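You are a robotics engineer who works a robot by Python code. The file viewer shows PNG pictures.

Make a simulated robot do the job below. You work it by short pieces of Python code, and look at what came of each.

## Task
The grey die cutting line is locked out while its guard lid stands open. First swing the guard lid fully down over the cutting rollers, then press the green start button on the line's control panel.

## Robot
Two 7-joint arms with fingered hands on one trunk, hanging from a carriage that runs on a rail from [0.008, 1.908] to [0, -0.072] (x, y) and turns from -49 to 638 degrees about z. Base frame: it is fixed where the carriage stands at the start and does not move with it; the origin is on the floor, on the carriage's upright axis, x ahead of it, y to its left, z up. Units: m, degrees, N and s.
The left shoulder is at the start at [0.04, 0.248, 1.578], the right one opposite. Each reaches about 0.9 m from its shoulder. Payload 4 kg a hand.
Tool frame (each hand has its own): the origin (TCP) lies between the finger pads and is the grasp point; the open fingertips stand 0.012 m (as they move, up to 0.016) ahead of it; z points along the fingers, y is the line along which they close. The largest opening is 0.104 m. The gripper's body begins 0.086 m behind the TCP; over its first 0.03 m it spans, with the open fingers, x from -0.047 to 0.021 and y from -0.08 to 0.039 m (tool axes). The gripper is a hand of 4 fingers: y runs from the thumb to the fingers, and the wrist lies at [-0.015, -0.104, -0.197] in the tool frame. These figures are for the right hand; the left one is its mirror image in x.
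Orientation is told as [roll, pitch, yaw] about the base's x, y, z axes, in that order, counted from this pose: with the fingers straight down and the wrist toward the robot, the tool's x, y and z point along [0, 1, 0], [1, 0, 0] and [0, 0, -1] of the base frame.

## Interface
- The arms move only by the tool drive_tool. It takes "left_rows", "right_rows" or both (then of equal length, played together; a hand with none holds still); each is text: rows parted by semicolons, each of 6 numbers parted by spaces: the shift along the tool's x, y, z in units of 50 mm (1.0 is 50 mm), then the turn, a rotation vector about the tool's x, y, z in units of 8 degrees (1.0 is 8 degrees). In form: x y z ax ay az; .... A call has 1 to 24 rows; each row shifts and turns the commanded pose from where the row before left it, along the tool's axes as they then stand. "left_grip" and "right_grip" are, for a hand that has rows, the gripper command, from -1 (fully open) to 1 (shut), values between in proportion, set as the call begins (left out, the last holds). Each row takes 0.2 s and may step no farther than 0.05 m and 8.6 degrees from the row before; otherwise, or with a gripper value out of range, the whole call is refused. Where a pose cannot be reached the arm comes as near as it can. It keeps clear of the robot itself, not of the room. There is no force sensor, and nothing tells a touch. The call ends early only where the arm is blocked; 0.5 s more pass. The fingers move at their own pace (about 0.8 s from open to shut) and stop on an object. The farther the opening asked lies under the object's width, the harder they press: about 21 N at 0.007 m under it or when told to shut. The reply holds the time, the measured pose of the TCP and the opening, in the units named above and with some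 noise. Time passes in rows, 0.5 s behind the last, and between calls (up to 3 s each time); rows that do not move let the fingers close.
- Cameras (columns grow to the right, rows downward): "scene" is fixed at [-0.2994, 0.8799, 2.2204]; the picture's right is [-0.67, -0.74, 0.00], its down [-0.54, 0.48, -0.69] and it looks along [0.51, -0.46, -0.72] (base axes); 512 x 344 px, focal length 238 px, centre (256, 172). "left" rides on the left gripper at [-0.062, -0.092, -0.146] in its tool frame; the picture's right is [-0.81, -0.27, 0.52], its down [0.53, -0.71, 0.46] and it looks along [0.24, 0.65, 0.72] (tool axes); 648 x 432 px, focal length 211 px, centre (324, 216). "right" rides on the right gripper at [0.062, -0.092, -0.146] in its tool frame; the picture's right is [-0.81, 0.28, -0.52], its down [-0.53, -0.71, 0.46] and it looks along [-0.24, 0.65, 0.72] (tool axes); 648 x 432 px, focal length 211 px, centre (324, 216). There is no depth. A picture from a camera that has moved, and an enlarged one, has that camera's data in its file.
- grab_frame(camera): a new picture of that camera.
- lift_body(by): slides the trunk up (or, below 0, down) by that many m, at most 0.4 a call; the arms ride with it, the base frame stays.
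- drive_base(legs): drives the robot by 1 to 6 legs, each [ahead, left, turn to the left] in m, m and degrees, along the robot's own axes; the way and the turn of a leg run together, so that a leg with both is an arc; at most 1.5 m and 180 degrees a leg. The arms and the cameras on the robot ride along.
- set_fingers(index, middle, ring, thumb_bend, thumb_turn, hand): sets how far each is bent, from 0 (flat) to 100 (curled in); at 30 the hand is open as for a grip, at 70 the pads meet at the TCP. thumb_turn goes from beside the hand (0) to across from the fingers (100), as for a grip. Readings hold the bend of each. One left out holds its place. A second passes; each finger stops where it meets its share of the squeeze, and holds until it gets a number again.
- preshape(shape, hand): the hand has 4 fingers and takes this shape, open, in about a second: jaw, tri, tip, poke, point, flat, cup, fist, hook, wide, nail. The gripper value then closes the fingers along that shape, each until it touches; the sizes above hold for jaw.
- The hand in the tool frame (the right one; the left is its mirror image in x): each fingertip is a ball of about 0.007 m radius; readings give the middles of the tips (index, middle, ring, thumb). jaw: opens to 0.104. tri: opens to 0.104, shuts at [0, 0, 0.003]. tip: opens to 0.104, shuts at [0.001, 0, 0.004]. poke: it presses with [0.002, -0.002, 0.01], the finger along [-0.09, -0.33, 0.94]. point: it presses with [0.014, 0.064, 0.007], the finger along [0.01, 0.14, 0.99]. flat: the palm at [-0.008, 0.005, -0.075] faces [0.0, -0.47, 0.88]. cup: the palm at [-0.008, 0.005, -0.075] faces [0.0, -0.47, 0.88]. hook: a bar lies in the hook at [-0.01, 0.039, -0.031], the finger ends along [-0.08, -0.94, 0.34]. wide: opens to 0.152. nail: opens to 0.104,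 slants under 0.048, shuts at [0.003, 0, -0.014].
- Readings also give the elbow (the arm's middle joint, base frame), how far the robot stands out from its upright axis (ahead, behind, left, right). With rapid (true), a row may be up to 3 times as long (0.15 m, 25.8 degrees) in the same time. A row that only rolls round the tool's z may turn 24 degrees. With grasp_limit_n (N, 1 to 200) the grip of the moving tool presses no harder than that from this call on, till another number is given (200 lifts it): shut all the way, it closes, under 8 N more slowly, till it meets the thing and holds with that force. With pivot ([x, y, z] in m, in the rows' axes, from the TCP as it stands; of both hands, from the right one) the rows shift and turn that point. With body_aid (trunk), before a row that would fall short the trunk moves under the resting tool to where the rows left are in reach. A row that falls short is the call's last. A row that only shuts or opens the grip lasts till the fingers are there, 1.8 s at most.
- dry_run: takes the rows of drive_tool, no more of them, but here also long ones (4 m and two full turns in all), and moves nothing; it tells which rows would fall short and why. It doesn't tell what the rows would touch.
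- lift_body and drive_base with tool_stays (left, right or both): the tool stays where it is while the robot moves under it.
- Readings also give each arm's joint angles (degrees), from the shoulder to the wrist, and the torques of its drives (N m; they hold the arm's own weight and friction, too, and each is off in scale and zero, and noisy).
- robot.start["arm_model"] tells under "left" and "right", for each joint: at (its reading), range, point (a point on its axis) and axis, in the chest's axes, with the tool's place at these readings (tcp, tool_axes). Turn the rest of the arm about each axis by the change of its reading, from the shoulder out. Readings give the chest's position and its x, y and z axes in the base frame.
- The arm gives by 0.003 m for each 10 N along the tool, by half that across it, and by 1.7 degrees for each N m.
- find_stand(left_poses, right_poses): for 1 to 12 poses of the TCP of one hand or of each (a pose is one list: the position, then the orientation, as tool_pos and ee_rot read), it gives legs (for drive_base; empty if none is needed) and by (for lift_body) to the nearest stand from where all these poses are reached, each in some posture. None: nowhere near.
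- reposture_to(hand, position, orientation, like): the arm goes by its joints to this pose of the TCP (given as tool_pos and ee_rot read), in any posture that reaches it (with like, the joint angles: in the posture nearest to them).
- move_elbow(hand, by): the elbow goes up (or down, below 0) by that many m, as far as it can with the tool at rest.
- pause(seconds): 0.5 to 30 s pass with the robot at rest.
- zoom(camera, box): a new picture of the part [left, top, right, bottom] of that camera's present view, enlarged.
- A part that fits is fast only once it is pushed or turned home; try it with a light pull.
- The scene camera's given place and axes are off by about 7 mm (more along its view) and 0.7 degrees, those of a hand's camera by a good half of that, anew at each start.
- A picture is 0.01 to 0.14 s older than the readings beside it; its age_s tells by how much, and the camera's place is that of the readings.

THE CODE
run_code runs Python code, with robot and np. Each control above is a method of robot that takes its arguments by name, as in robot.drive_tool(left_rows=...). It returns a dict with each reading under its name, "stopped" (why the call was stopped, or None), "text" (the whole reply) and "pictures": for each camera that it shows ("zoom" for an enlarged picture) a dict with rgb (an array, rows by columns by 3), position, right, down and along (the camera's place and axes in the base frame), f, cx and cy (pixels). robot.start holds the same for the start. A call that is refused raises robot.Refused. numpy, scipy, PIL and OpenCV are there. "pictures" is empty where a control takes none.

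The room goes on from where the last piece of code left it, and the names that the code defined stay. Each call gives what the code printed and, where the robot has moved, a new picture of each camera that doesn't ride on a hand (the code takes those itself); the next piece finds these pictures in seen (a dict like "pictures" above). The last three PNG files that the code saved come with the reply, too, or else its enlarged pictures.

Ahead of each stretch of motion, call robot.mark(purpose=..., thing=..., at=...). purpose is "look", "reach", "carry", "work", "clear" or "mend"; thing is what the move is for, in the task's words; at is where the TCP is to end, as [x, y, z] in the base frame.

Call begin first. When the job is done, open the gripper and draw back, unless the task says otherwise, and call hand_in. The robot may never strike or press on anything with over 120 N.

Request:
begin()

```text
The code runs in /workdir/runs/start0.
clock: 0.0
left_tool_pos: [0.5353, 0.3618, 1.6829]
left_ee_rot: [0.1, 0.1, 0.0]
left_finger_gap: 0.1036
left_shape: jaw
left_bend: [30.0, 30.0, 30.0, 30.0, 97.0]
left_fingertips: [[-0.0053, 0.0578, 0.0028], [0.0103, 0.0586, 0.0042], [0.0278, 0.0596, 0.0], [0.0003, -0.0587, 0.002]]
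left_joint angles: [-15.5, 126.2, 39.5, 93.0, 111.2, -71.4, 26.1]
left_joint torques: [9.56, 9.28, 7.65, -4.99, -0.28, 0.62, -0.05]
left_elbow: [0.1156, 0.4987, 1.7723]
right_tool_pos: [0.58, -0.2027, 1.7995]
right_ee_rot: [-0.1, 0.0, 0.0]
right_finger_gap: 0.1034
right_shape: jaw
right_bend: [30.0, 30.0, 30.0, 30.0, 97.0]
right_fingertips: [[0.0065, 0.058, 0.0032], [-0.0105, 0.0592, 0.0043], [-0.0279, 0.0575, 0.0003], [-0.0002, -0.0594, 0.0023]]
right_joint angles: [134.0, 30.6, -90.2, 64.3, 94.0, -95.6, 33.9]
right_joint torques: [15.9, -3.03, 6.44, -3.12, -0.31, 0.47, 0.05]
right_elbow: [0.2495, -0.3875, 1.7866]
trunk travel left (down, up): [-0.7, 0.063]
robot x, y, heading: [0.0023, -0.0016, 0.3]
stands out: [0.656, 0.094, 0.579, 0.456]
chest position: [0.0002, 0.0005, 1.5782]
chest axes: [[1.0, 0.0, 0.0], [0.0, 1.0, 0.0], [0.0, 0.0, 1.0]]
at 0 s; pictures: scene
```

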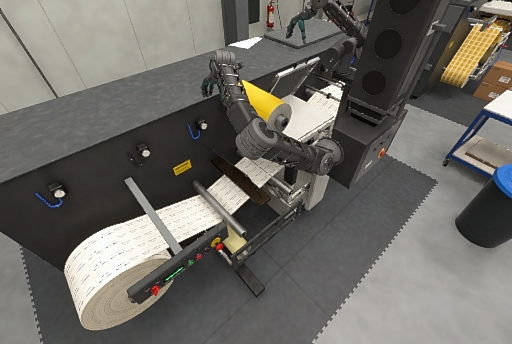

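```python
from PIL import Image
import json
print({k:v for k,v in robot.start.items() if k not in ('pictures','text')})
def save(p,name):
    Image.fromarray(p['rgb']).save(name)
L0=robot.grab_frame(camera='left')['pictures']['left']
R0=robot.grab_frame(camera='right')['pictures']['right']
S0=robot.grab_frame(camera='scene')['pictures']['scene']
for p in (L0,R0,S0): print({k:v for k,v in p.items() if k!='rgb'})
Image.fromarray(L0['rgb']).resize((1296,864),Image.LANCZOS).save('L0.png')
Image.fromarray(R0['rgb']).resize((1296,864),Image.LANCZOS).save('R0.png')
Image.fromarray(S0['rgb']).resize((1536,1032),Image.LANCZOS).save('S0.png')
```

```text
{'stopped': None, 'clock': 0.0, 'left_tool_pos': [0.5353, 0.3618, 1.6829], 'left_ee_rot': [0.1, 0.1, 0.0], 'left_finger_gap': 0.1036, 'left_shape': 'jaw', 'left_bend': [30.0, 30.0, 30.0, 30.0, 97.0], 'left_fingertips': [[-0.0053, 0.0578, 0.0028], [0.0103, 0.0586, 0.0042], [0.0278, 0.0596, 0.0], [0.0003, -0.0587, 0.002]], 'left_joint angles': [-15.5, 126.2, 39.5, 93.0, 111.2, -71.4, 26.1], 'left_joint torques': [9.56, 9.28, 7.65, -4.99, -0.28, 0.62, -0.05], 'left_elbow': [0.1156, 0.4987, 1.7723], 'right_tool_pos': [0.58, -0.2027, 1.7995], 'right_ee_rot': [-0.1, 0.0, 0.0], 'right_finger_gap': 0.1034, 'right_shape': 'jaw', 'right_bend': [30.0, 30.0, 30.0, 30.0, 97.0], 'right_fingertips': [[0.0065, 0.058, 0.0032], [-0.0105, 0.0592, 0.0043], [-0.0279, 0.0575, 0.0003], [-0.0002, -0.0594, 0.0023]], 'right_joint angles': [134.0, 30.6, -90.2, 64.3, 94.0, -95.6, 33.9], 'right_joint torques': [15.9, -3.03, 6.44, -3.12, -0.31, 0.47, 0.05], 'right_elbow': [0.2495, -0.3875, 1.7866], 'trunk travel left (down, up)': [-0.7, 0.063], 'robot x, y, heading': [0.0023, -0.0016, 0.3], 'stands out': [0.656, 0.094, 0.579, 0.456], 'chest position': [0.0002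, 0.0005, 1.5782], 'chest axes': [[1.0, 0.0, 0.0], [0.0, 1.0, 0.0], [0.0, 0.0, 1.0]], 'arm_model': {'left': {'at': [-15.52, 126.19, 39.47, 92.99, 111.22, -71.39, 26.09], 'range': [[-66.0, 170.0], [-23.0, 147.0], [-147.0, 147.0], [2.0, 144.0], [-164.0, 164.0], [-115.0, 115.0], [-172.0, 172.0]], 'point': [[0.04, 0.1765, 0.0], [0.04, 0.2483, 0.0], [0.0554, 0.3268, 0.0554], [0.1184, 0.4986, 0.1935], [0.2227, 0.4759, 0.2404], [0.431, 0.3763, 0.302], [0.4641, 0.3763, 0.2581]], 'axis': [[0.0, -1.0, 0.0], [0.9636, 0.0, -0.2675], [-0.158, -0.8071, -0.5689], [0.4458, 0.4558, -0.7704], [-0.8717, 0.4168, -0.2577], [-0.3512, -0.8981, -0.2648], [-0.6022, 0.0001, 0.7984]], 'slides': [False, False, False, False, False, False, False], 'tcp': [0.5356, 0.3613, 0.1048], 'tool_axes': [[0.0, 1.0, -0.0001], [1.0, 0.0, 0.0004], [0.0004, -0.0001, -1.0]]}, 'right': {'at': [134.0, 30.65, -90.22, 64.3, 93.97, -95.6, 33.91], 'range': [[-66.0, 170.0], [-23.0, 147.0], [-147.0, 147.0], [2.0, 144.0], [-164.0, 164.0], [-115.0, 115.0], [-172.0, 172.0]], 'point': [[0.04, -0.1765, 0.0], [0.04, -0.2483, 0.0], [0.1002, -0.2979, 0.0582], [0.2522, -0.3872, 0.2047], [0.332, -0.3505, 0.2814], [0.4757, -0.218, 0.419], [0.5089, -0.218, 0.3751]], 'axis': [[0.0, -1.0, 0.0], [0.6946, 0.0, -0.7194], [0.6189, -0.5097, 0.5976], [-0.6932, 0.0033, 0.7207], [0.6012, 0.5541, 0.5757], [0.4445, -0.8307, 0.3353], [0.6022, -0.0001, -0.7984]], 'slides': [False, False, False, False, False, False, False], 'tcp': [0.5803, -0.203, 0.2218], 'tool_axes': [[0.0011, 1.0, 0.0008], [1.0, -0.0011, 0.0004], [0.0004, 0.0008, -1.0]]}}}
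{'position': array([0.4444, 0.299 , 1.8309]), 'right': array([-0.2766, -0.8106, -0.5163]), 'down': array([-0.7122,  0.5336, -0.4562]), 'along': array([ 0.6453,  0.2415, -0.7248]), 'f': 210.9, 'cx': 324.0, 'cy': 216.0, 'age_s': 0.104}
{'position': array([ 0.4881, -0.1415,  1.9454]), 'right': array([ 0.2749, -0.8102,  0.5176]), 'down': array([-0.7125, -0.5331, -0.4562]), 'along': array([ 0.6456, -0.2434, -0.7239]), 'f': 210.9, 'cx': 324.0, 'cy': 216.0, 'age_s': 0.104}
{'position': array([-0.2994,  0.8799,  2.2204]), 'right': array([-0.6677, -0.7445,  0.    ]), 'down': array([-0.5395,  0.4839, -0.689 ]), 'along': array([ 0.5129, -0.46  , -0.7247]), 'f': 238.0, 'cx': 256.0, 'cy': 172.0, 'age_s': 0.112}
at 0 s; pictures: L0.png, R0.png, S0.png
```

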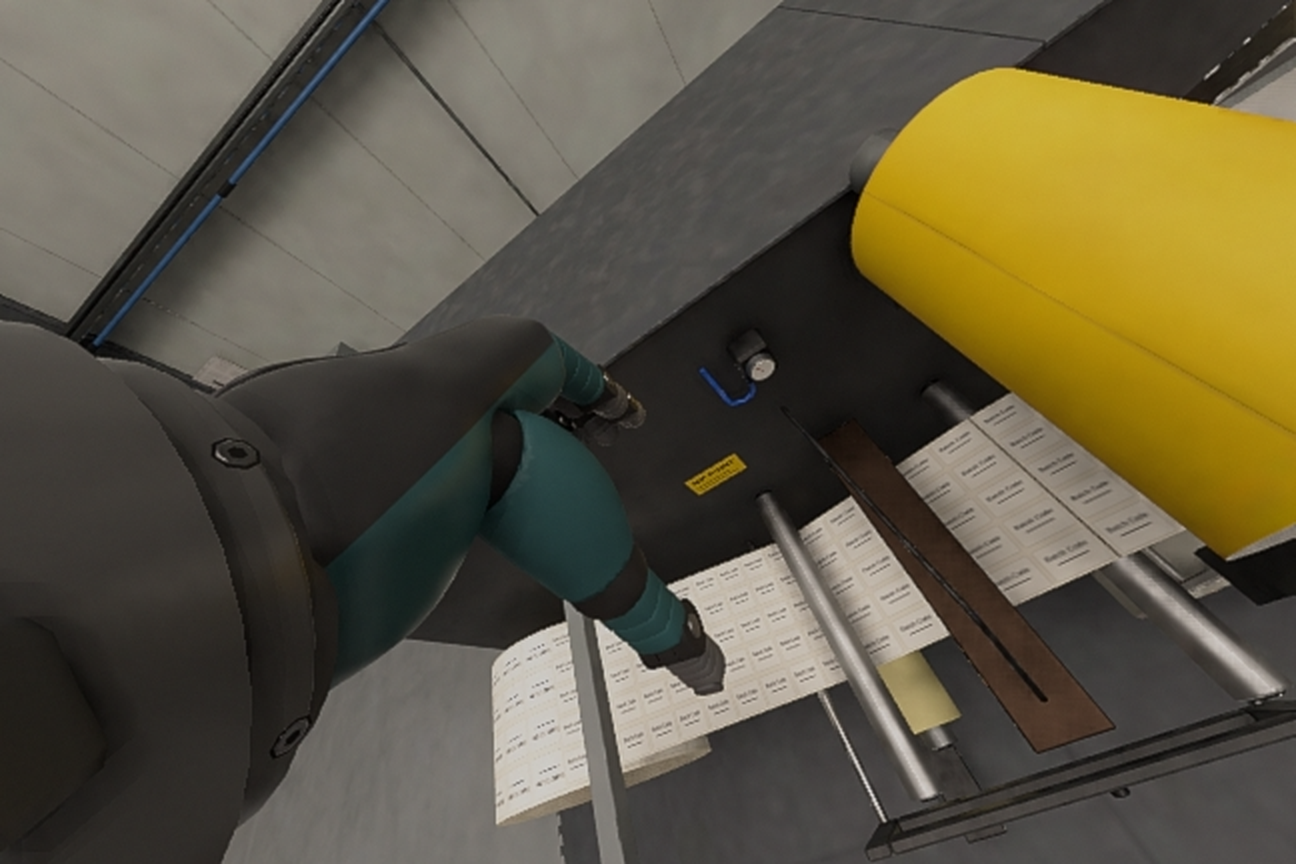

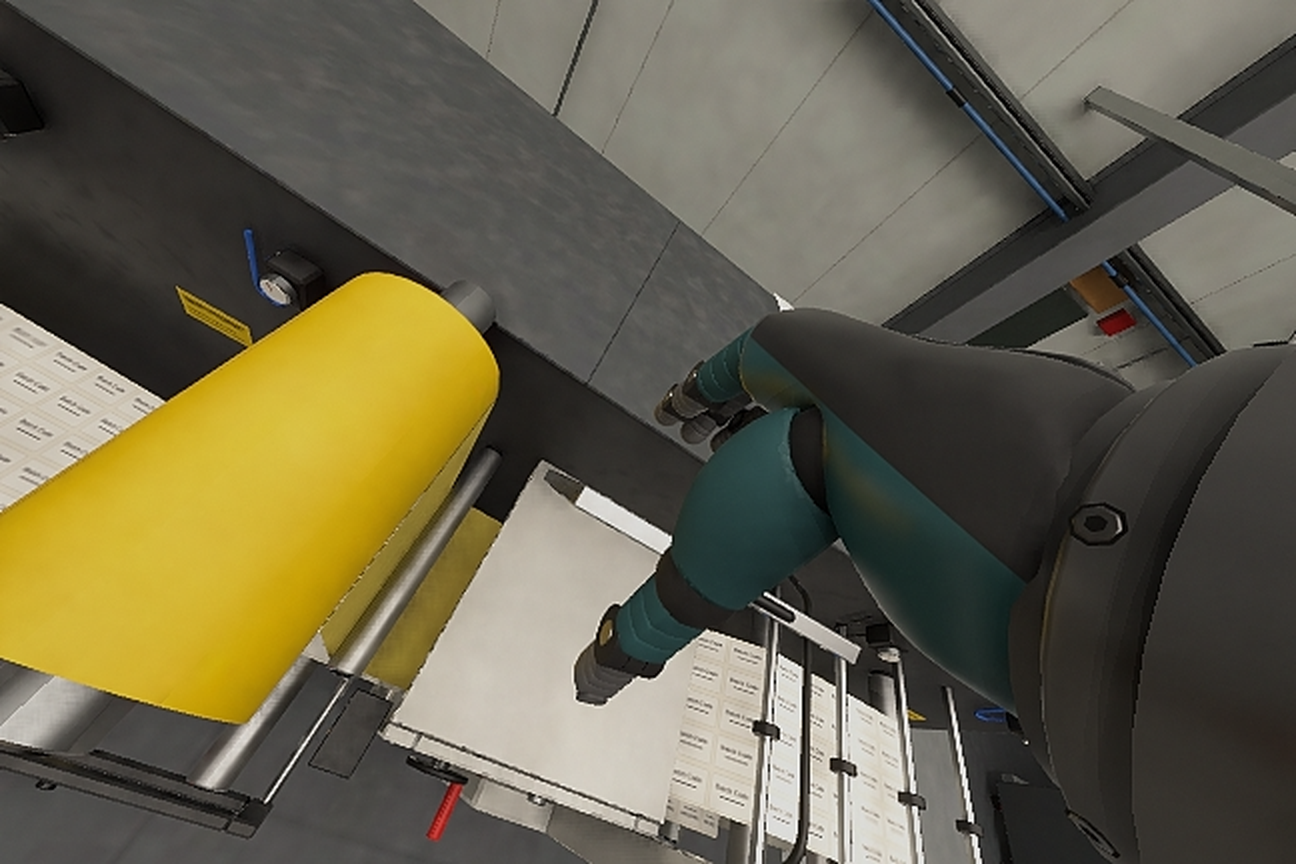

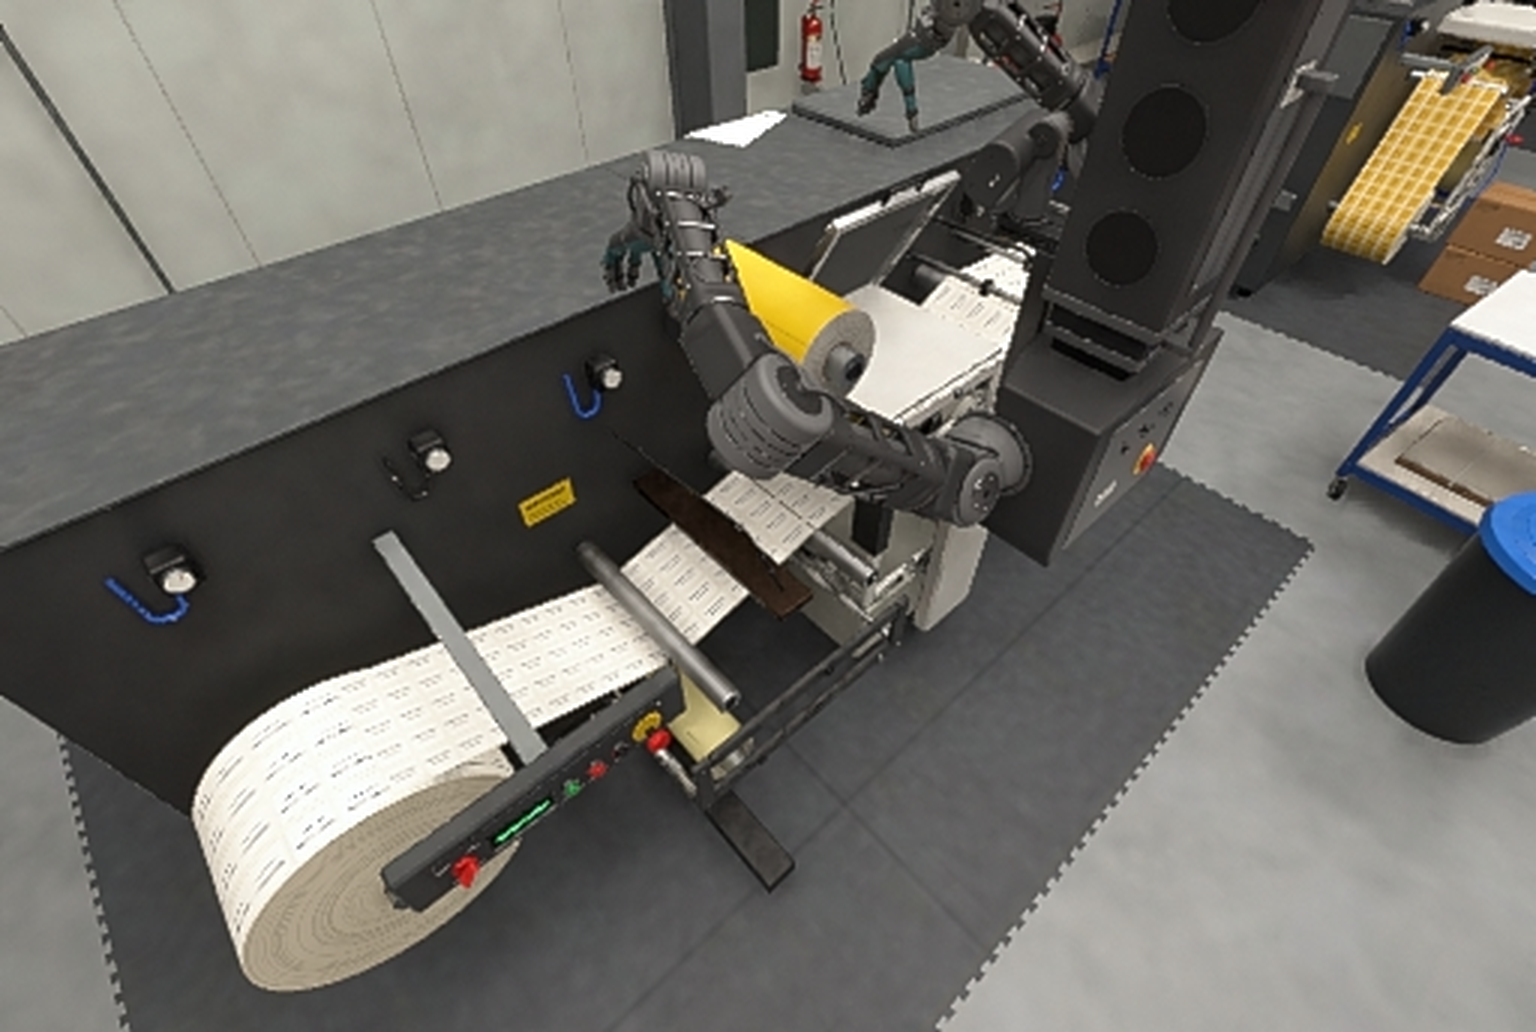

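```python
Z1=robot.zoom(camera='scene',box=[255,45,355,145])['pictures']['zoom']
Z2=robot.zoom(camera='scene',box=[120,215,240,315])['pictures']['zoom']
Z3=robot.zoom(camera='right',box=[180,200,480,432])['pictures']['zoom']
for p,n in ((Z1,'Z1'),(Z2,'Z2'),(Z3,'Z3')):
    print(p['rgb'].shape,{k:v for k,v in p.items() if k!='rgb'}); save(p,n+'.png')
```

```text
(344, 512, 3) {'position': array([-0.2994,  0.8799,  2.2204]), 'right': array([-0.6677, -0.7445,  0.    ]), 'down': array([-0.5395,  0.4839, -0.689 ]), 'along': array([ 0.5129, -0.46  , -0.7247]), 'f': 818.8, 'cx': 87.4, 'cy': 436.9, 'age_s': 0.112}
(344, 512, 3) {'position': array([-0.2994,  0.8799,  2.2204]), 'right': array([-0.6677, -0.7445,  0.    ]), 'down': array([-0.5395,  0.4839, -0.689 ]), 'along': array([ 0.5129, -0.46  , -0.7247]), 'f': 818.8, 'cx': 517.4, 'cy': -147.9, 'age_s': 0.112}
(432, 648, 3) {'position': array([ 0.4881, -0.1415,  1.9454]), 'right': array([ 0.2749, -0.8102,  0.5176]), 'down': array([-0.7125, -0.5331, -0.4562]), 'along': array([ 0.6456, -0.2434, -0.7239]), 'f': 392.8, 'cx': 312.8, 'cy': 29.8, 'age_s': 0.104}
at 0 s; pictures: Z1.png, Z2.png, Z3.png
```

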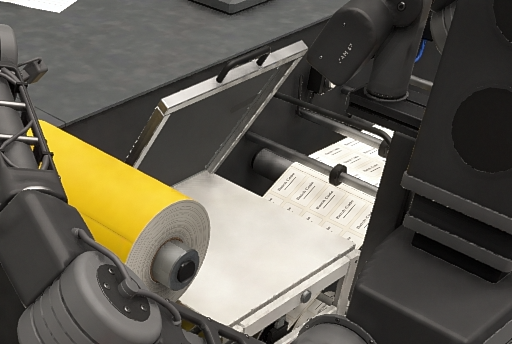

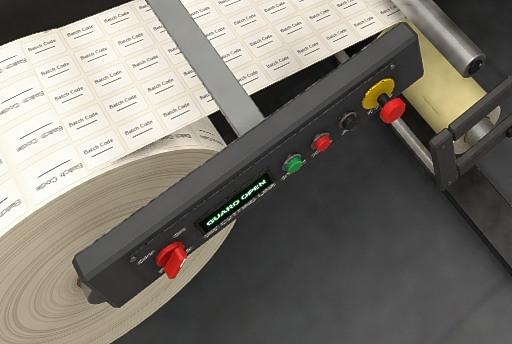

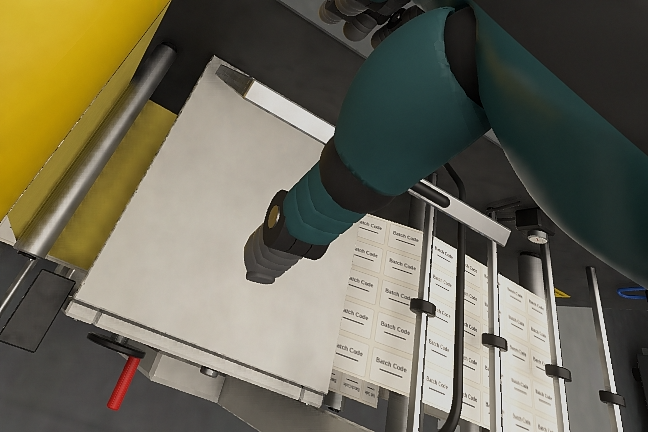

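```python
def zoom(cam,box,name,scale=2):
    p=robot.zoom(camera=cam,box=box)['pictures']['zoom']
    h,w=p['rgb'].shape[:2]
    Image.fromarray(p['rgb']).resize((w*scale,h*scale),Image.BICUBIC).save(name+'.png')
    q=dict(p); q['f']=p['f']*scale; q['cx']=p['cx']*scale; q['cy']=p['cy']*scale
    return q
Z1=zoom('scene',[255,50,341,108],'Z1',3)
Z2=zoom('right',[250,215,358,287],'Z2',2)
Z3=zoom('right',[350,270,458,342],'Z3',2)
for p in (Z1,Z2,Z3): print({k:v for k,v in p.items() if k!='rgb'})
```

```text
{'position': array([-0.2994,  0.8799,  2.2204]), 'right': array([-0.6677, -0.7445,  0.    ]), 'down': array([-0.5395,  0.4839, -0.689 ]), 'along': array([ 0.5129, -0.46  , -0.7247]), 'f': 4235.1, 'cx': 20.700000000000003, 'cy': 2170.8, 'age_s': 0.112}
{'position': array([ 0.4881, -0.1415,  1.9454]), 'right': array([ 0.2749, -0.8102,  0.5176]), 'down': array([-0.7125, -0.5331, -0.4562]), 'along': array([ 0.6456, -0.2434, -0.7239]), 'f': 2531.2, 'cx': 888.0, 'cy': 12.0, 'age_s': 0.104}
{'position': array([ 0.4881, -0.1415,  1.9454]), 'right': array([ 0.2749, -0.8102,  0.5176]), 'down': array([-0.7125, -0.5331, -0.4562]), 'along': array([ 0.6456, -0.2434, -0.7239]), 'f': 2531.2, 'cx': -312.0, 'cy': -648.0, 'age_s': 0.104}
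at 0 s; pictures: Z1.png, Z2.png, Z3.png
```

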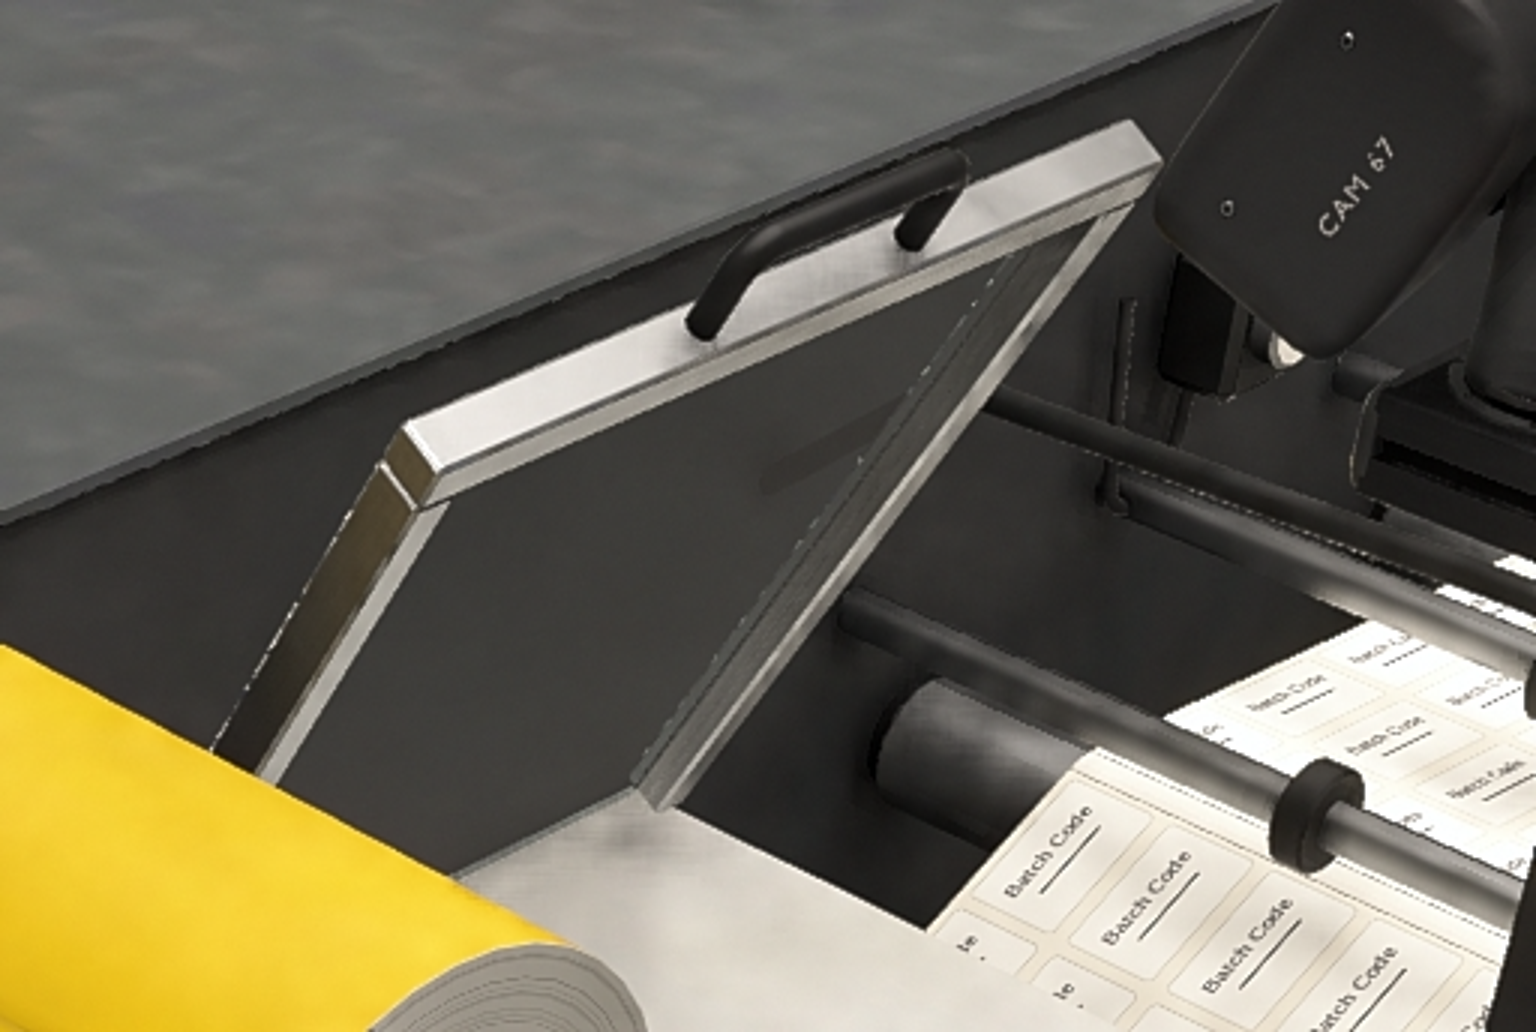

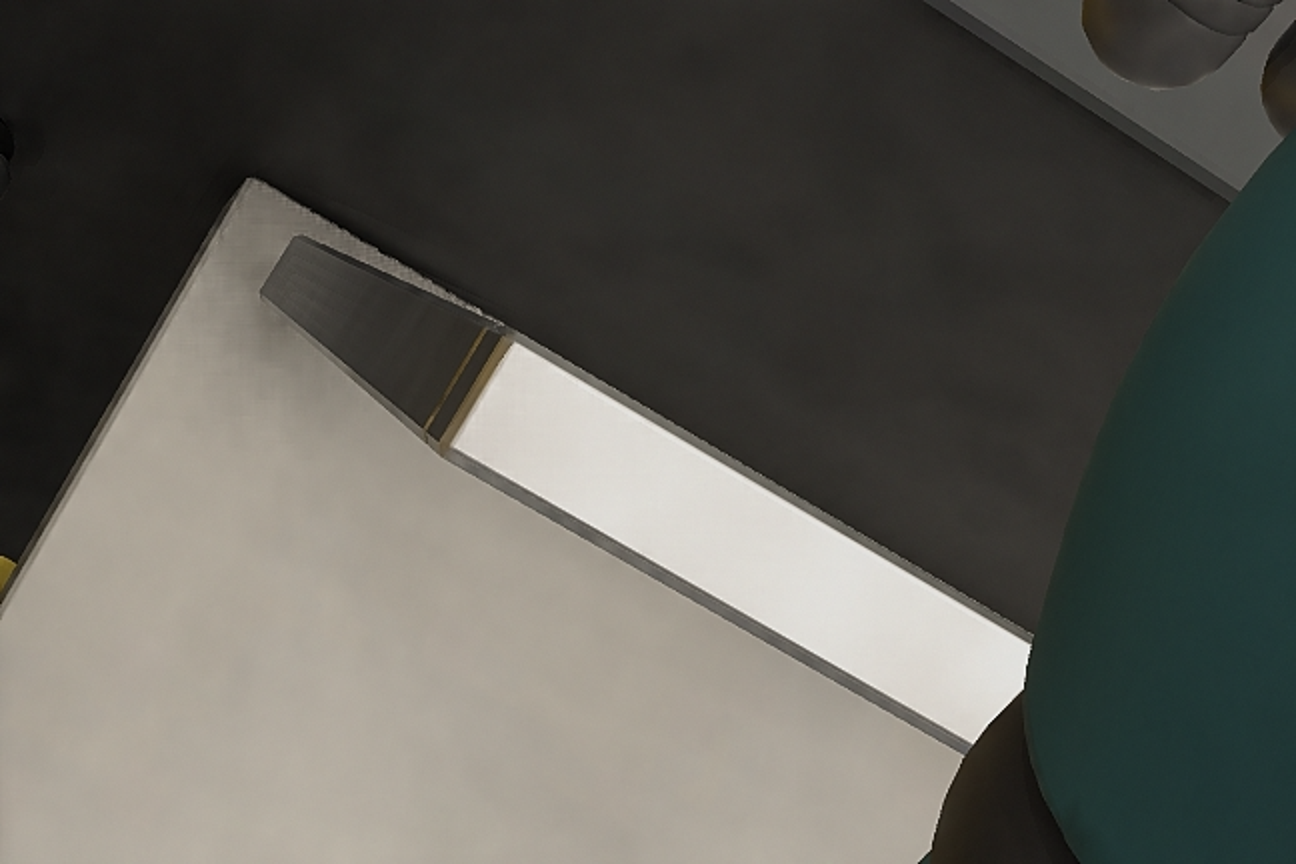

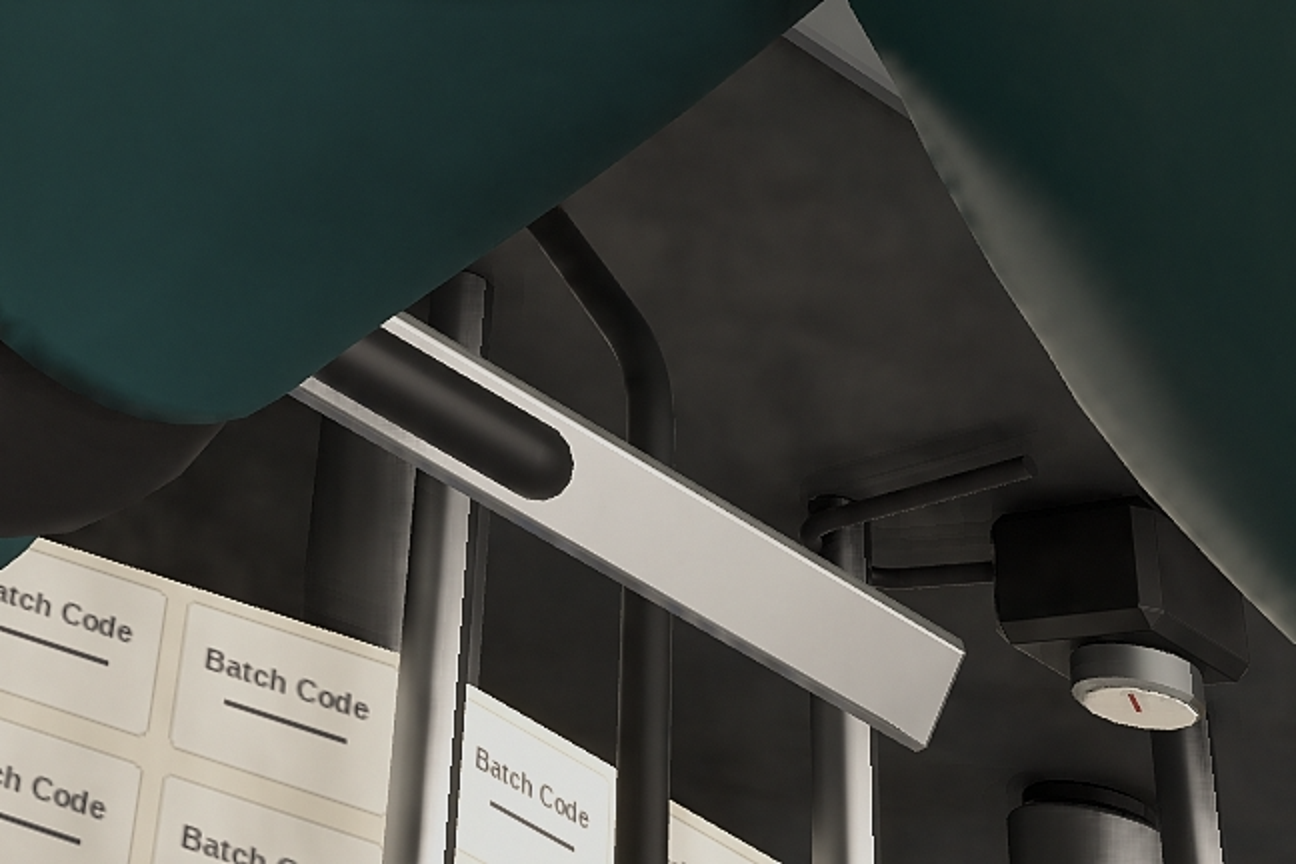

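```python
def ray(p,u,v):
    d=np.array(p['along'])+np.array(p['right'])*(u-p['cx'])/p['f']+np.array(p['down'])*(v-p['cy'])/p['f']
    return np.array(p['position']),d/np.linalg.norm(d)
def tri(*obs):
    A=np.zeros((3,3));b=np.zeros(3);rs=[ray(*o) for o in obs]
    for o,d in rs:
        M=np.eye(3)-np.outer(d,d);A+=M;b+=M@o
    x=np.linalg.solve(A,b)
    return x,[round(float(np.linalg.norm(np.cross(x-o,d))),4) for o,d in rs]
def proj(p,x):
    d=np.array(x)-p['position'];z=d@p['along']
    return np.array([p['cx']+p['f']*(d@p['right'])/z,p['cy']+p['f']*(d@p['down'])/z])
def onplane(p,u,v,ax,val):
    o,d=ray(p,u,v);return o+d*(val-o[ax])/d[ax]
def sc(p,s):
    q=dict(p);q['f']=p['f']*s;q['cx']=p['cx']*s;q['cy']=p['cy']*s;return q
np.set_printoptions(precision=4,suppress=True)
print('LB',tri((Z1,406,423),(Z2,512,340)))
print('LF',tri((Z1,440,472),(Z2,449,450)))
print('RB',tri((Z1,1130,120),(Z3,964,650)))
print('RF',tri((Z1,1163,160),(Z3,921,748)))
print('handle right bend',tri((Z1,955,168),(Z3,540,465)))
Z4=zoom('scene',[275,90,361,148],'Z4',3)
Z5=zoom('right',[180,330,360,432],'Z5',2)
Z6=zoom('scene',[165,225,230,275],'Z6',3)
```

```text
LB (array([ 0.7266, -0.2291,  1.549 ]), [0.0022, 0.0022])
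LF (array([ 0.7079, -0.2294,  1.5371]), [0.0028, 0.0028])
RB (array([ 0.7286, -0.6575,  1.5498]), [0.0075, 0.0075])
RF (array([ 0.7066, -0.6528,  1.5416]), [0.0073, 0.0073])
handle right bend (array([ 0.7012, -0.5057,  1.5759]), [0.0063, 0.0063])
at 0 s; pictures: Z4.png, Z5.png, Z6.png
```

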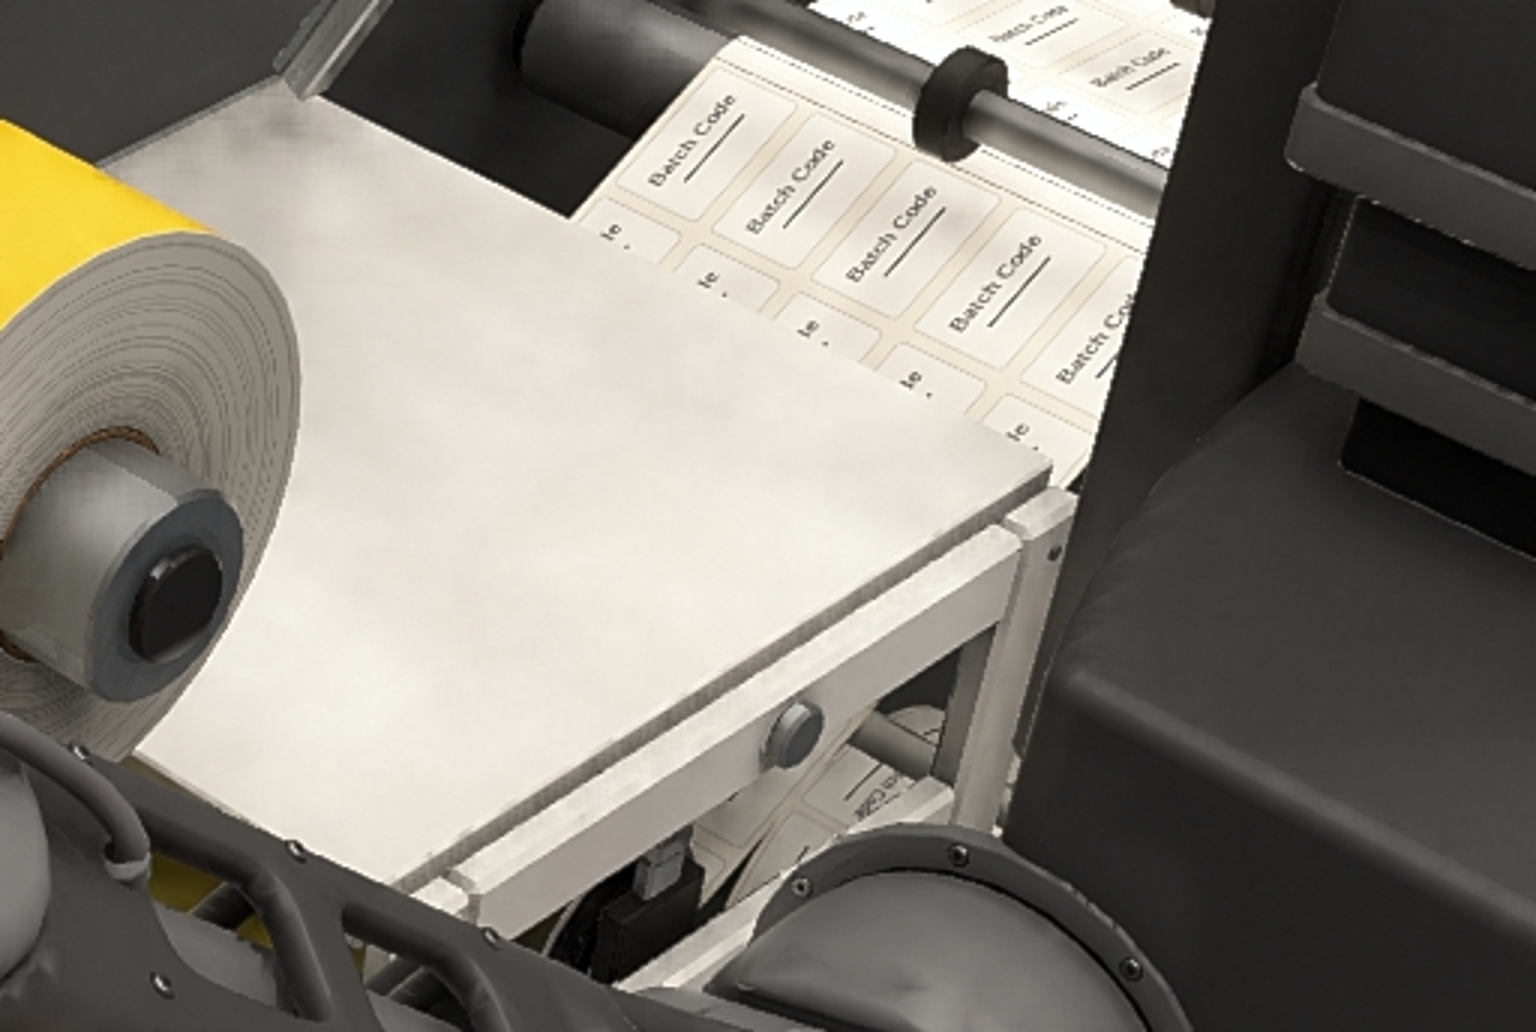

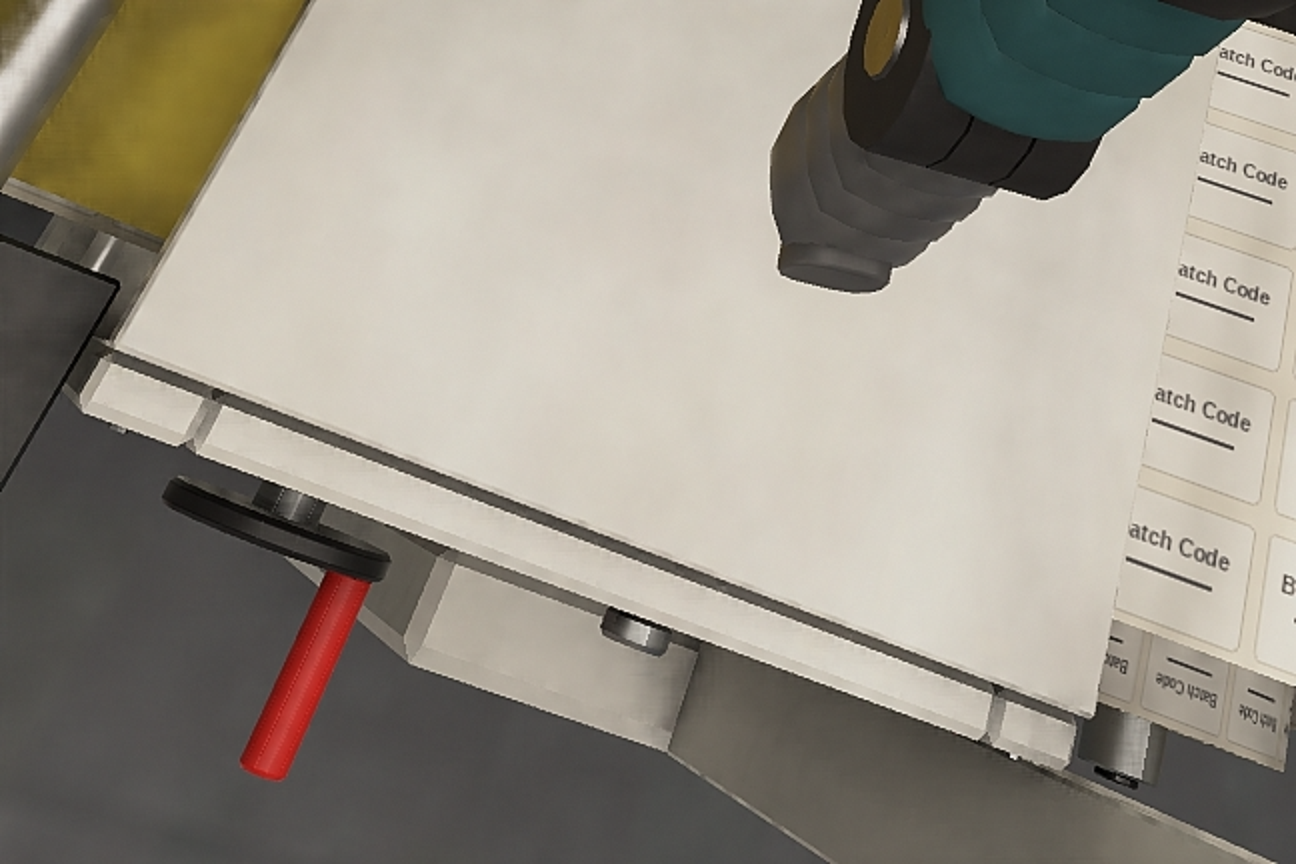

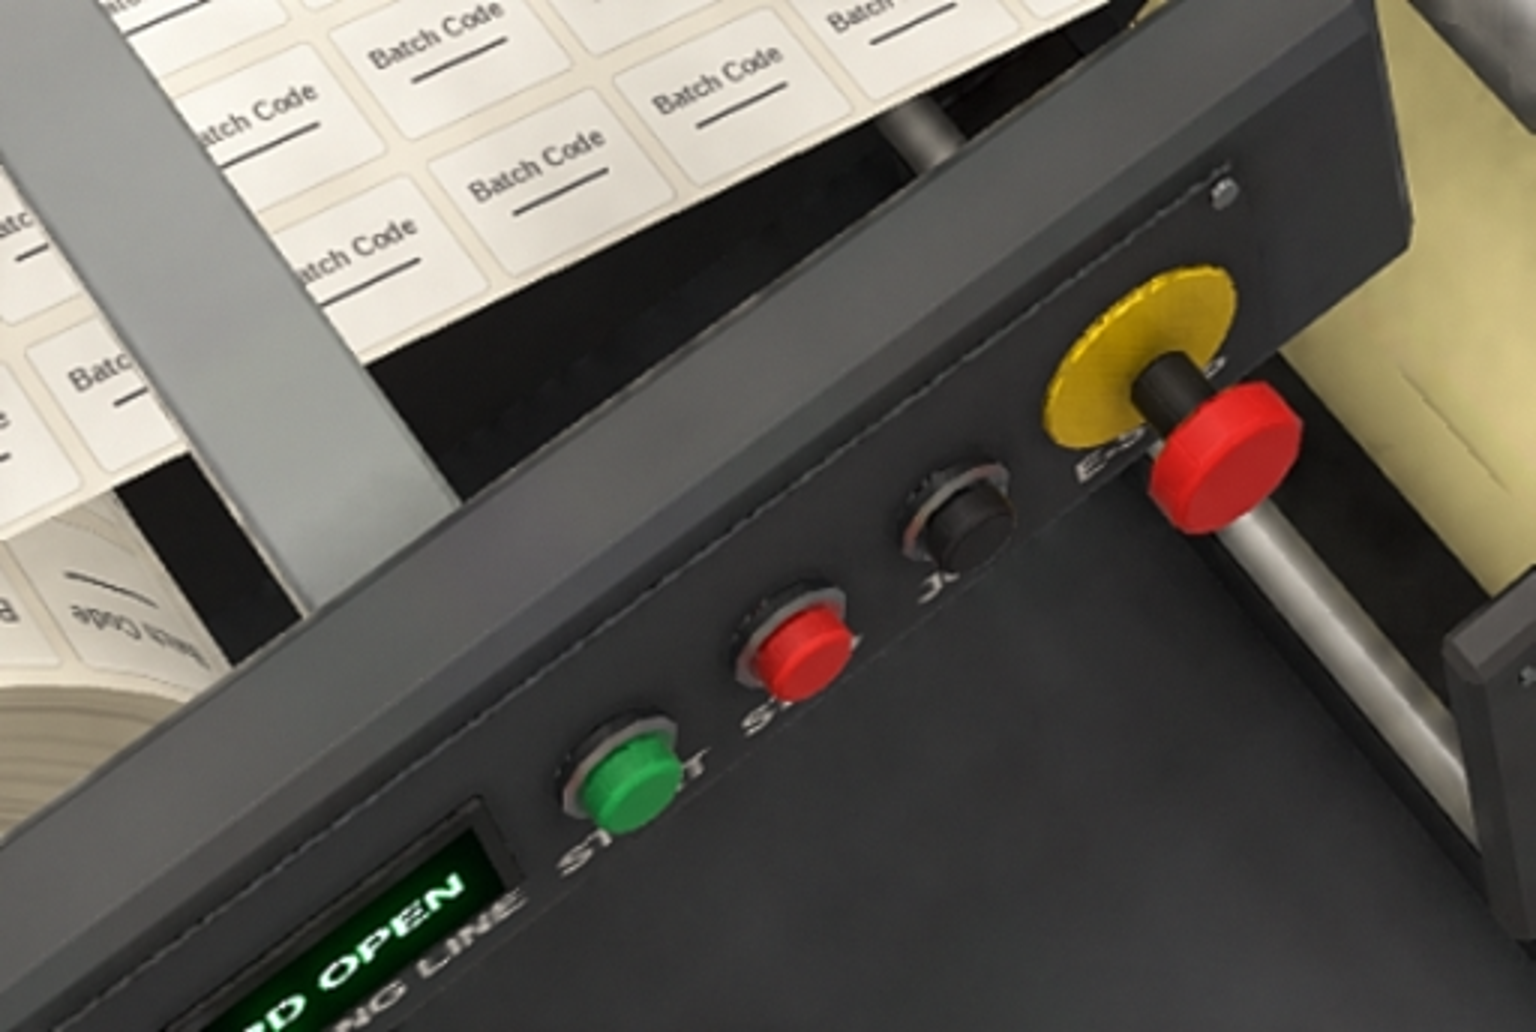

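```python
S3=sc(S0,3);L2=sc(L0,2);R2=sc(R0,2)
print('deck FR',tri((Z4,1052,467),(Z5,1092,717)))
print('gap R',tri((Z4,1022,545),(Z5,990,738)))
print('gap L',tri((Z4,470,893),(Z5,190,445)))
print('knob',tri((Z4,797,737),(Z5,634,645)))
print('collar',tri((Z4,960,103),(R2,765,729)))
print('gauge',tri((S3,611,376),(L2,760,365),(R2,276,289)))
print('tube',tri((S3,567,376),(L2,702,371),(R2,248,232)))
print('label',tri((S3,518,503),(L2,685,480),(R2,177,286)))
ZA=zoom('scene',[160,110,246,180],'ZA',3)
ZB=zoom('left',[330,150,438,260],'ZB',2)
ZC=zoom('right',[70,100,178,180],'ZC',2)
```

```text
deck FR (array([ 0.4897, -0.6683,  1.16  ]), [0.0079, 0.0079])
gap R (array([ 0.4709, -0.6253,  1.1479]), [0.0084, 0.0084])
gap L (array([ 0.4691, -0.2489,  1.153 ]), [0.0063, 0.0063])
knob (array([ 0.4593, -0.4551,  1.1338]), [0.0083, 0.0083])
collar (array([ 0.6731, -0.8324,  1.2006]), [0.0058, 0.0058])
gauge (array([0.8961, 0.2656, 1.3026]), [0.0045, 0.0075, 0.004])
tube (array([0.9449, 0.3461, 1.3158]), [0.0044, 0.0061, 0.0028])
label (array([0.9602, 0.5292, 1.0352]), [0.0042, 0.0092, 0.0067])
at 0 s; pictures: ZA.png, ZB.png, ZC.png
```

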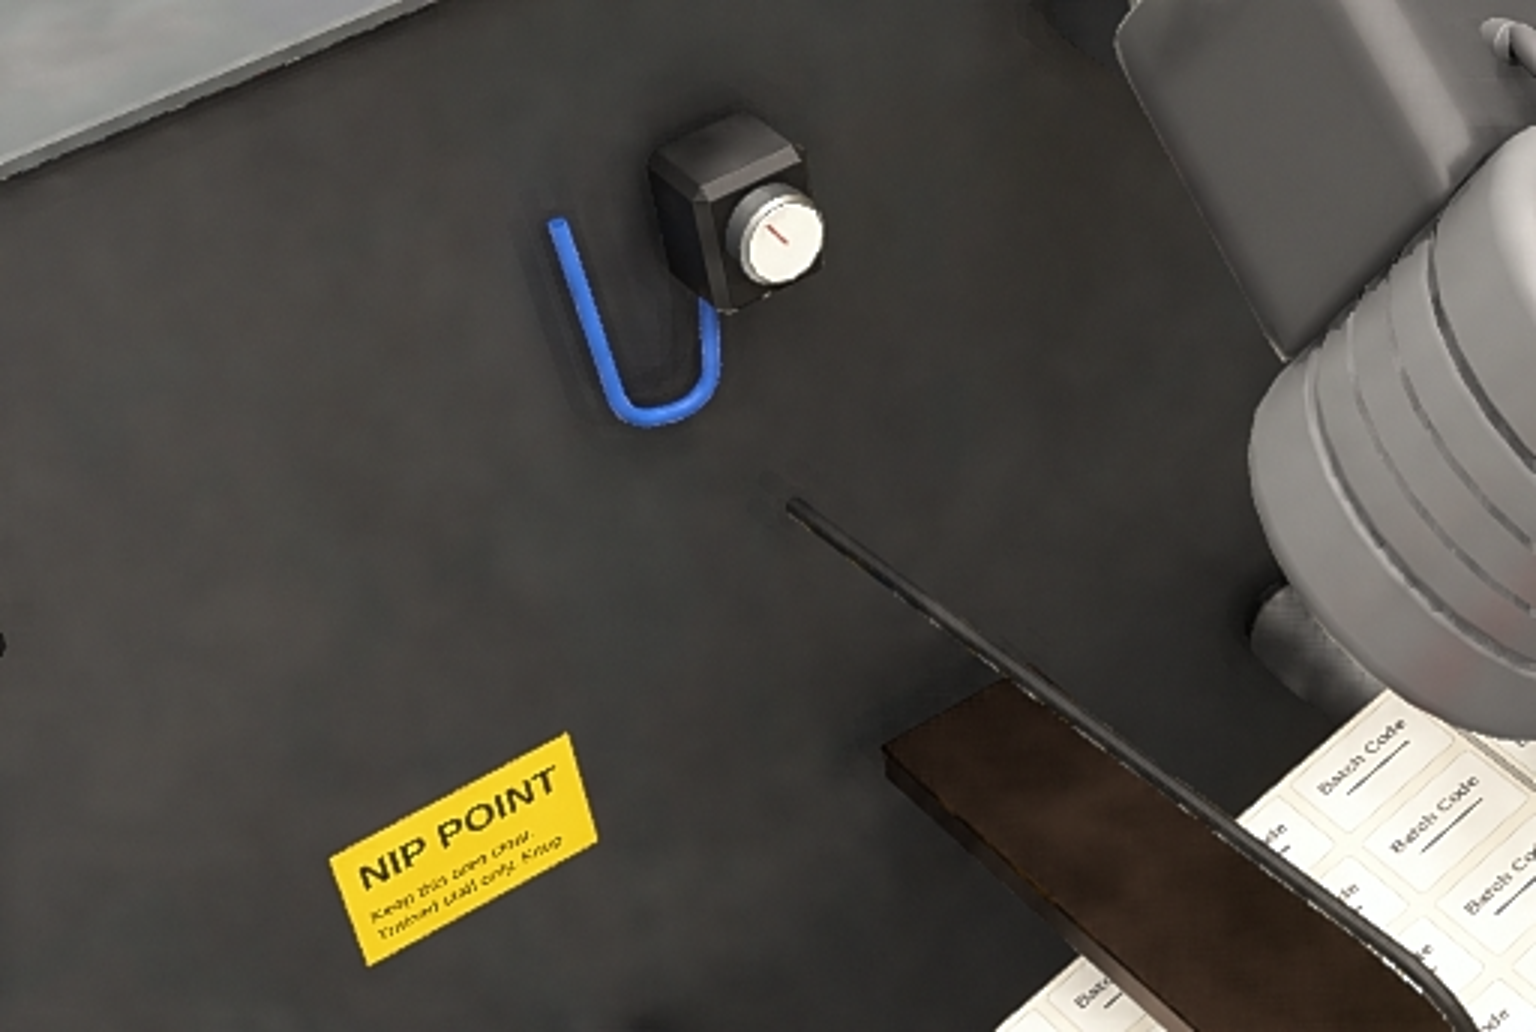

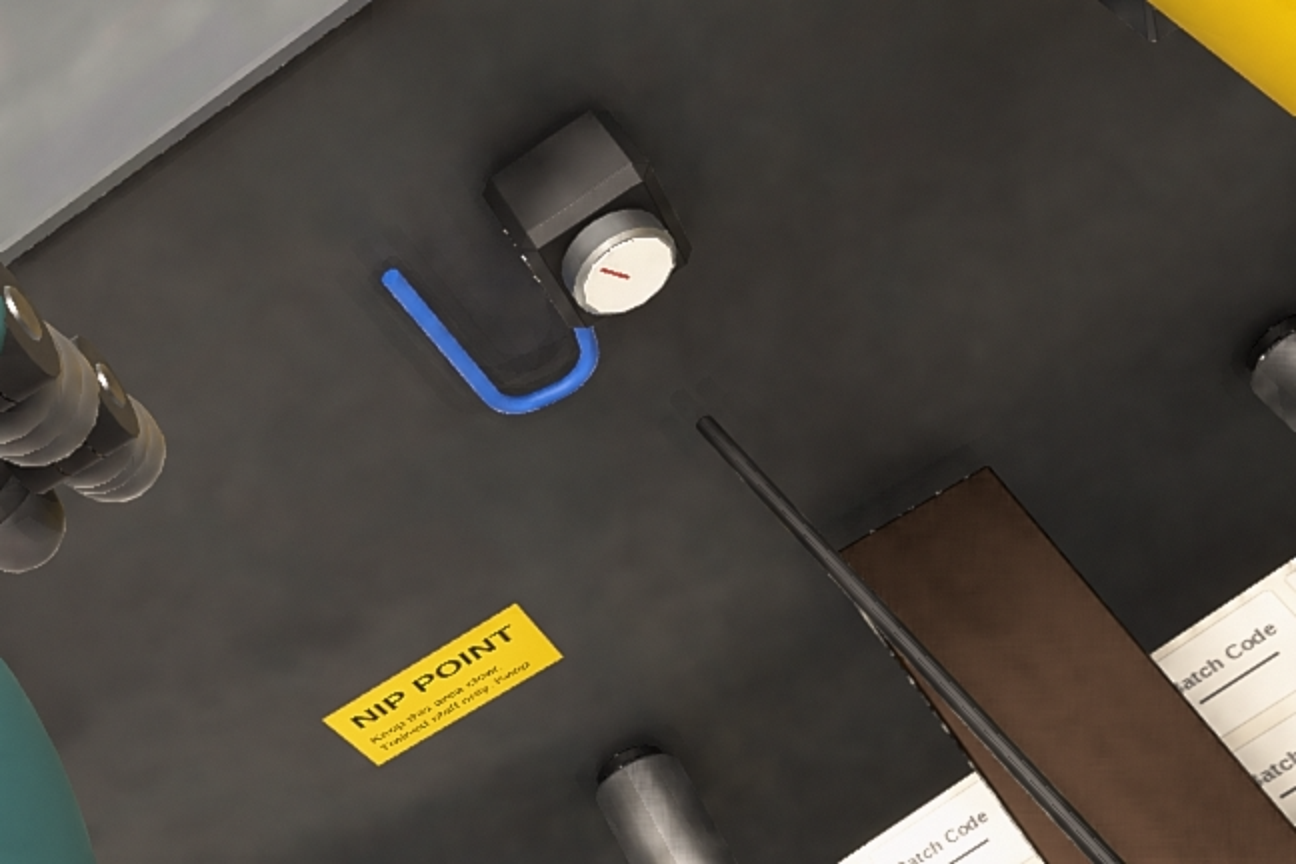

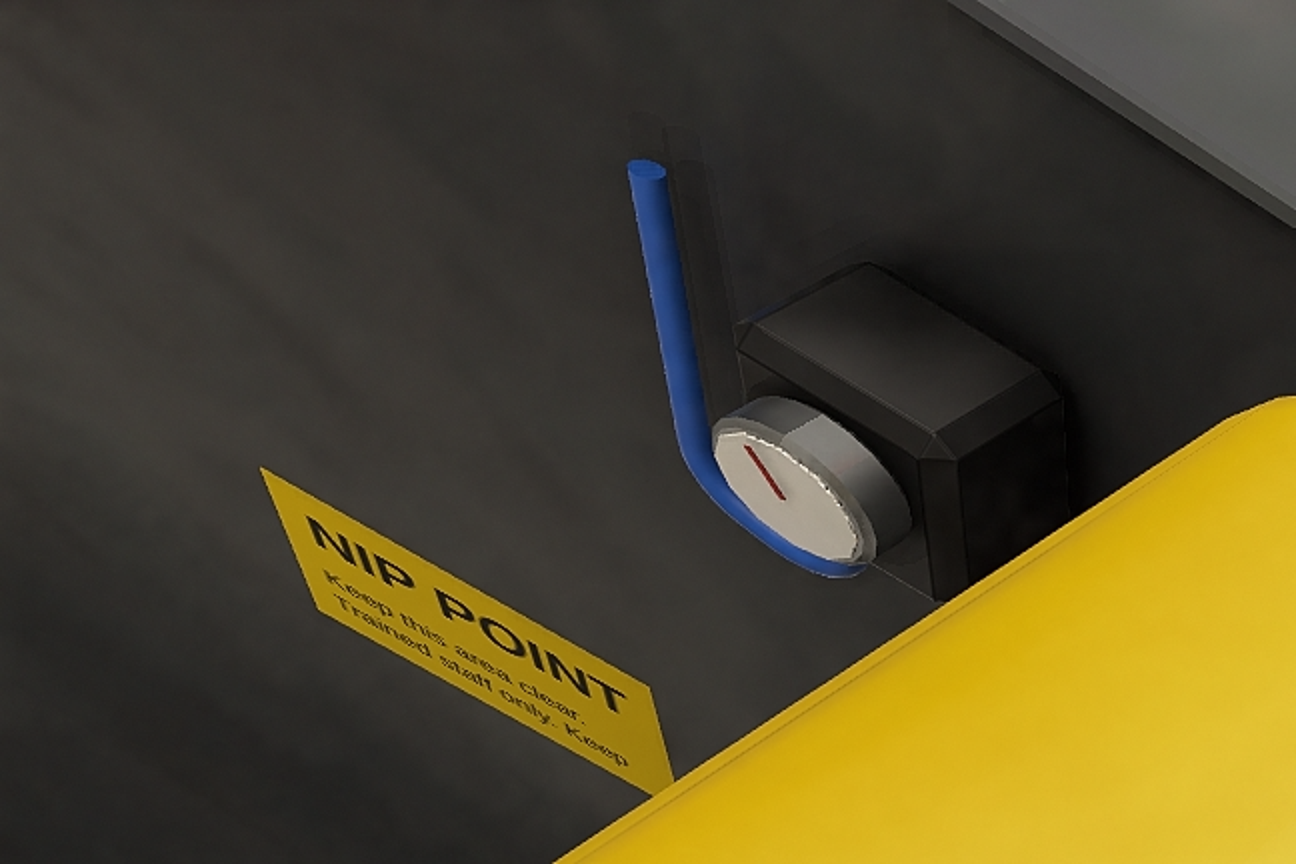

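```python
ZD=zoom('scene',[215,180,301,270],'ZD',3)
ZE=zoom('left',[410,320,578,432],'ZE',2)
ZF=zoom('scene',[270,5,330,50],'ZF',2)
```

```text
at 0 s; pictures: ZD.png, ZE.png, ZF.png
```

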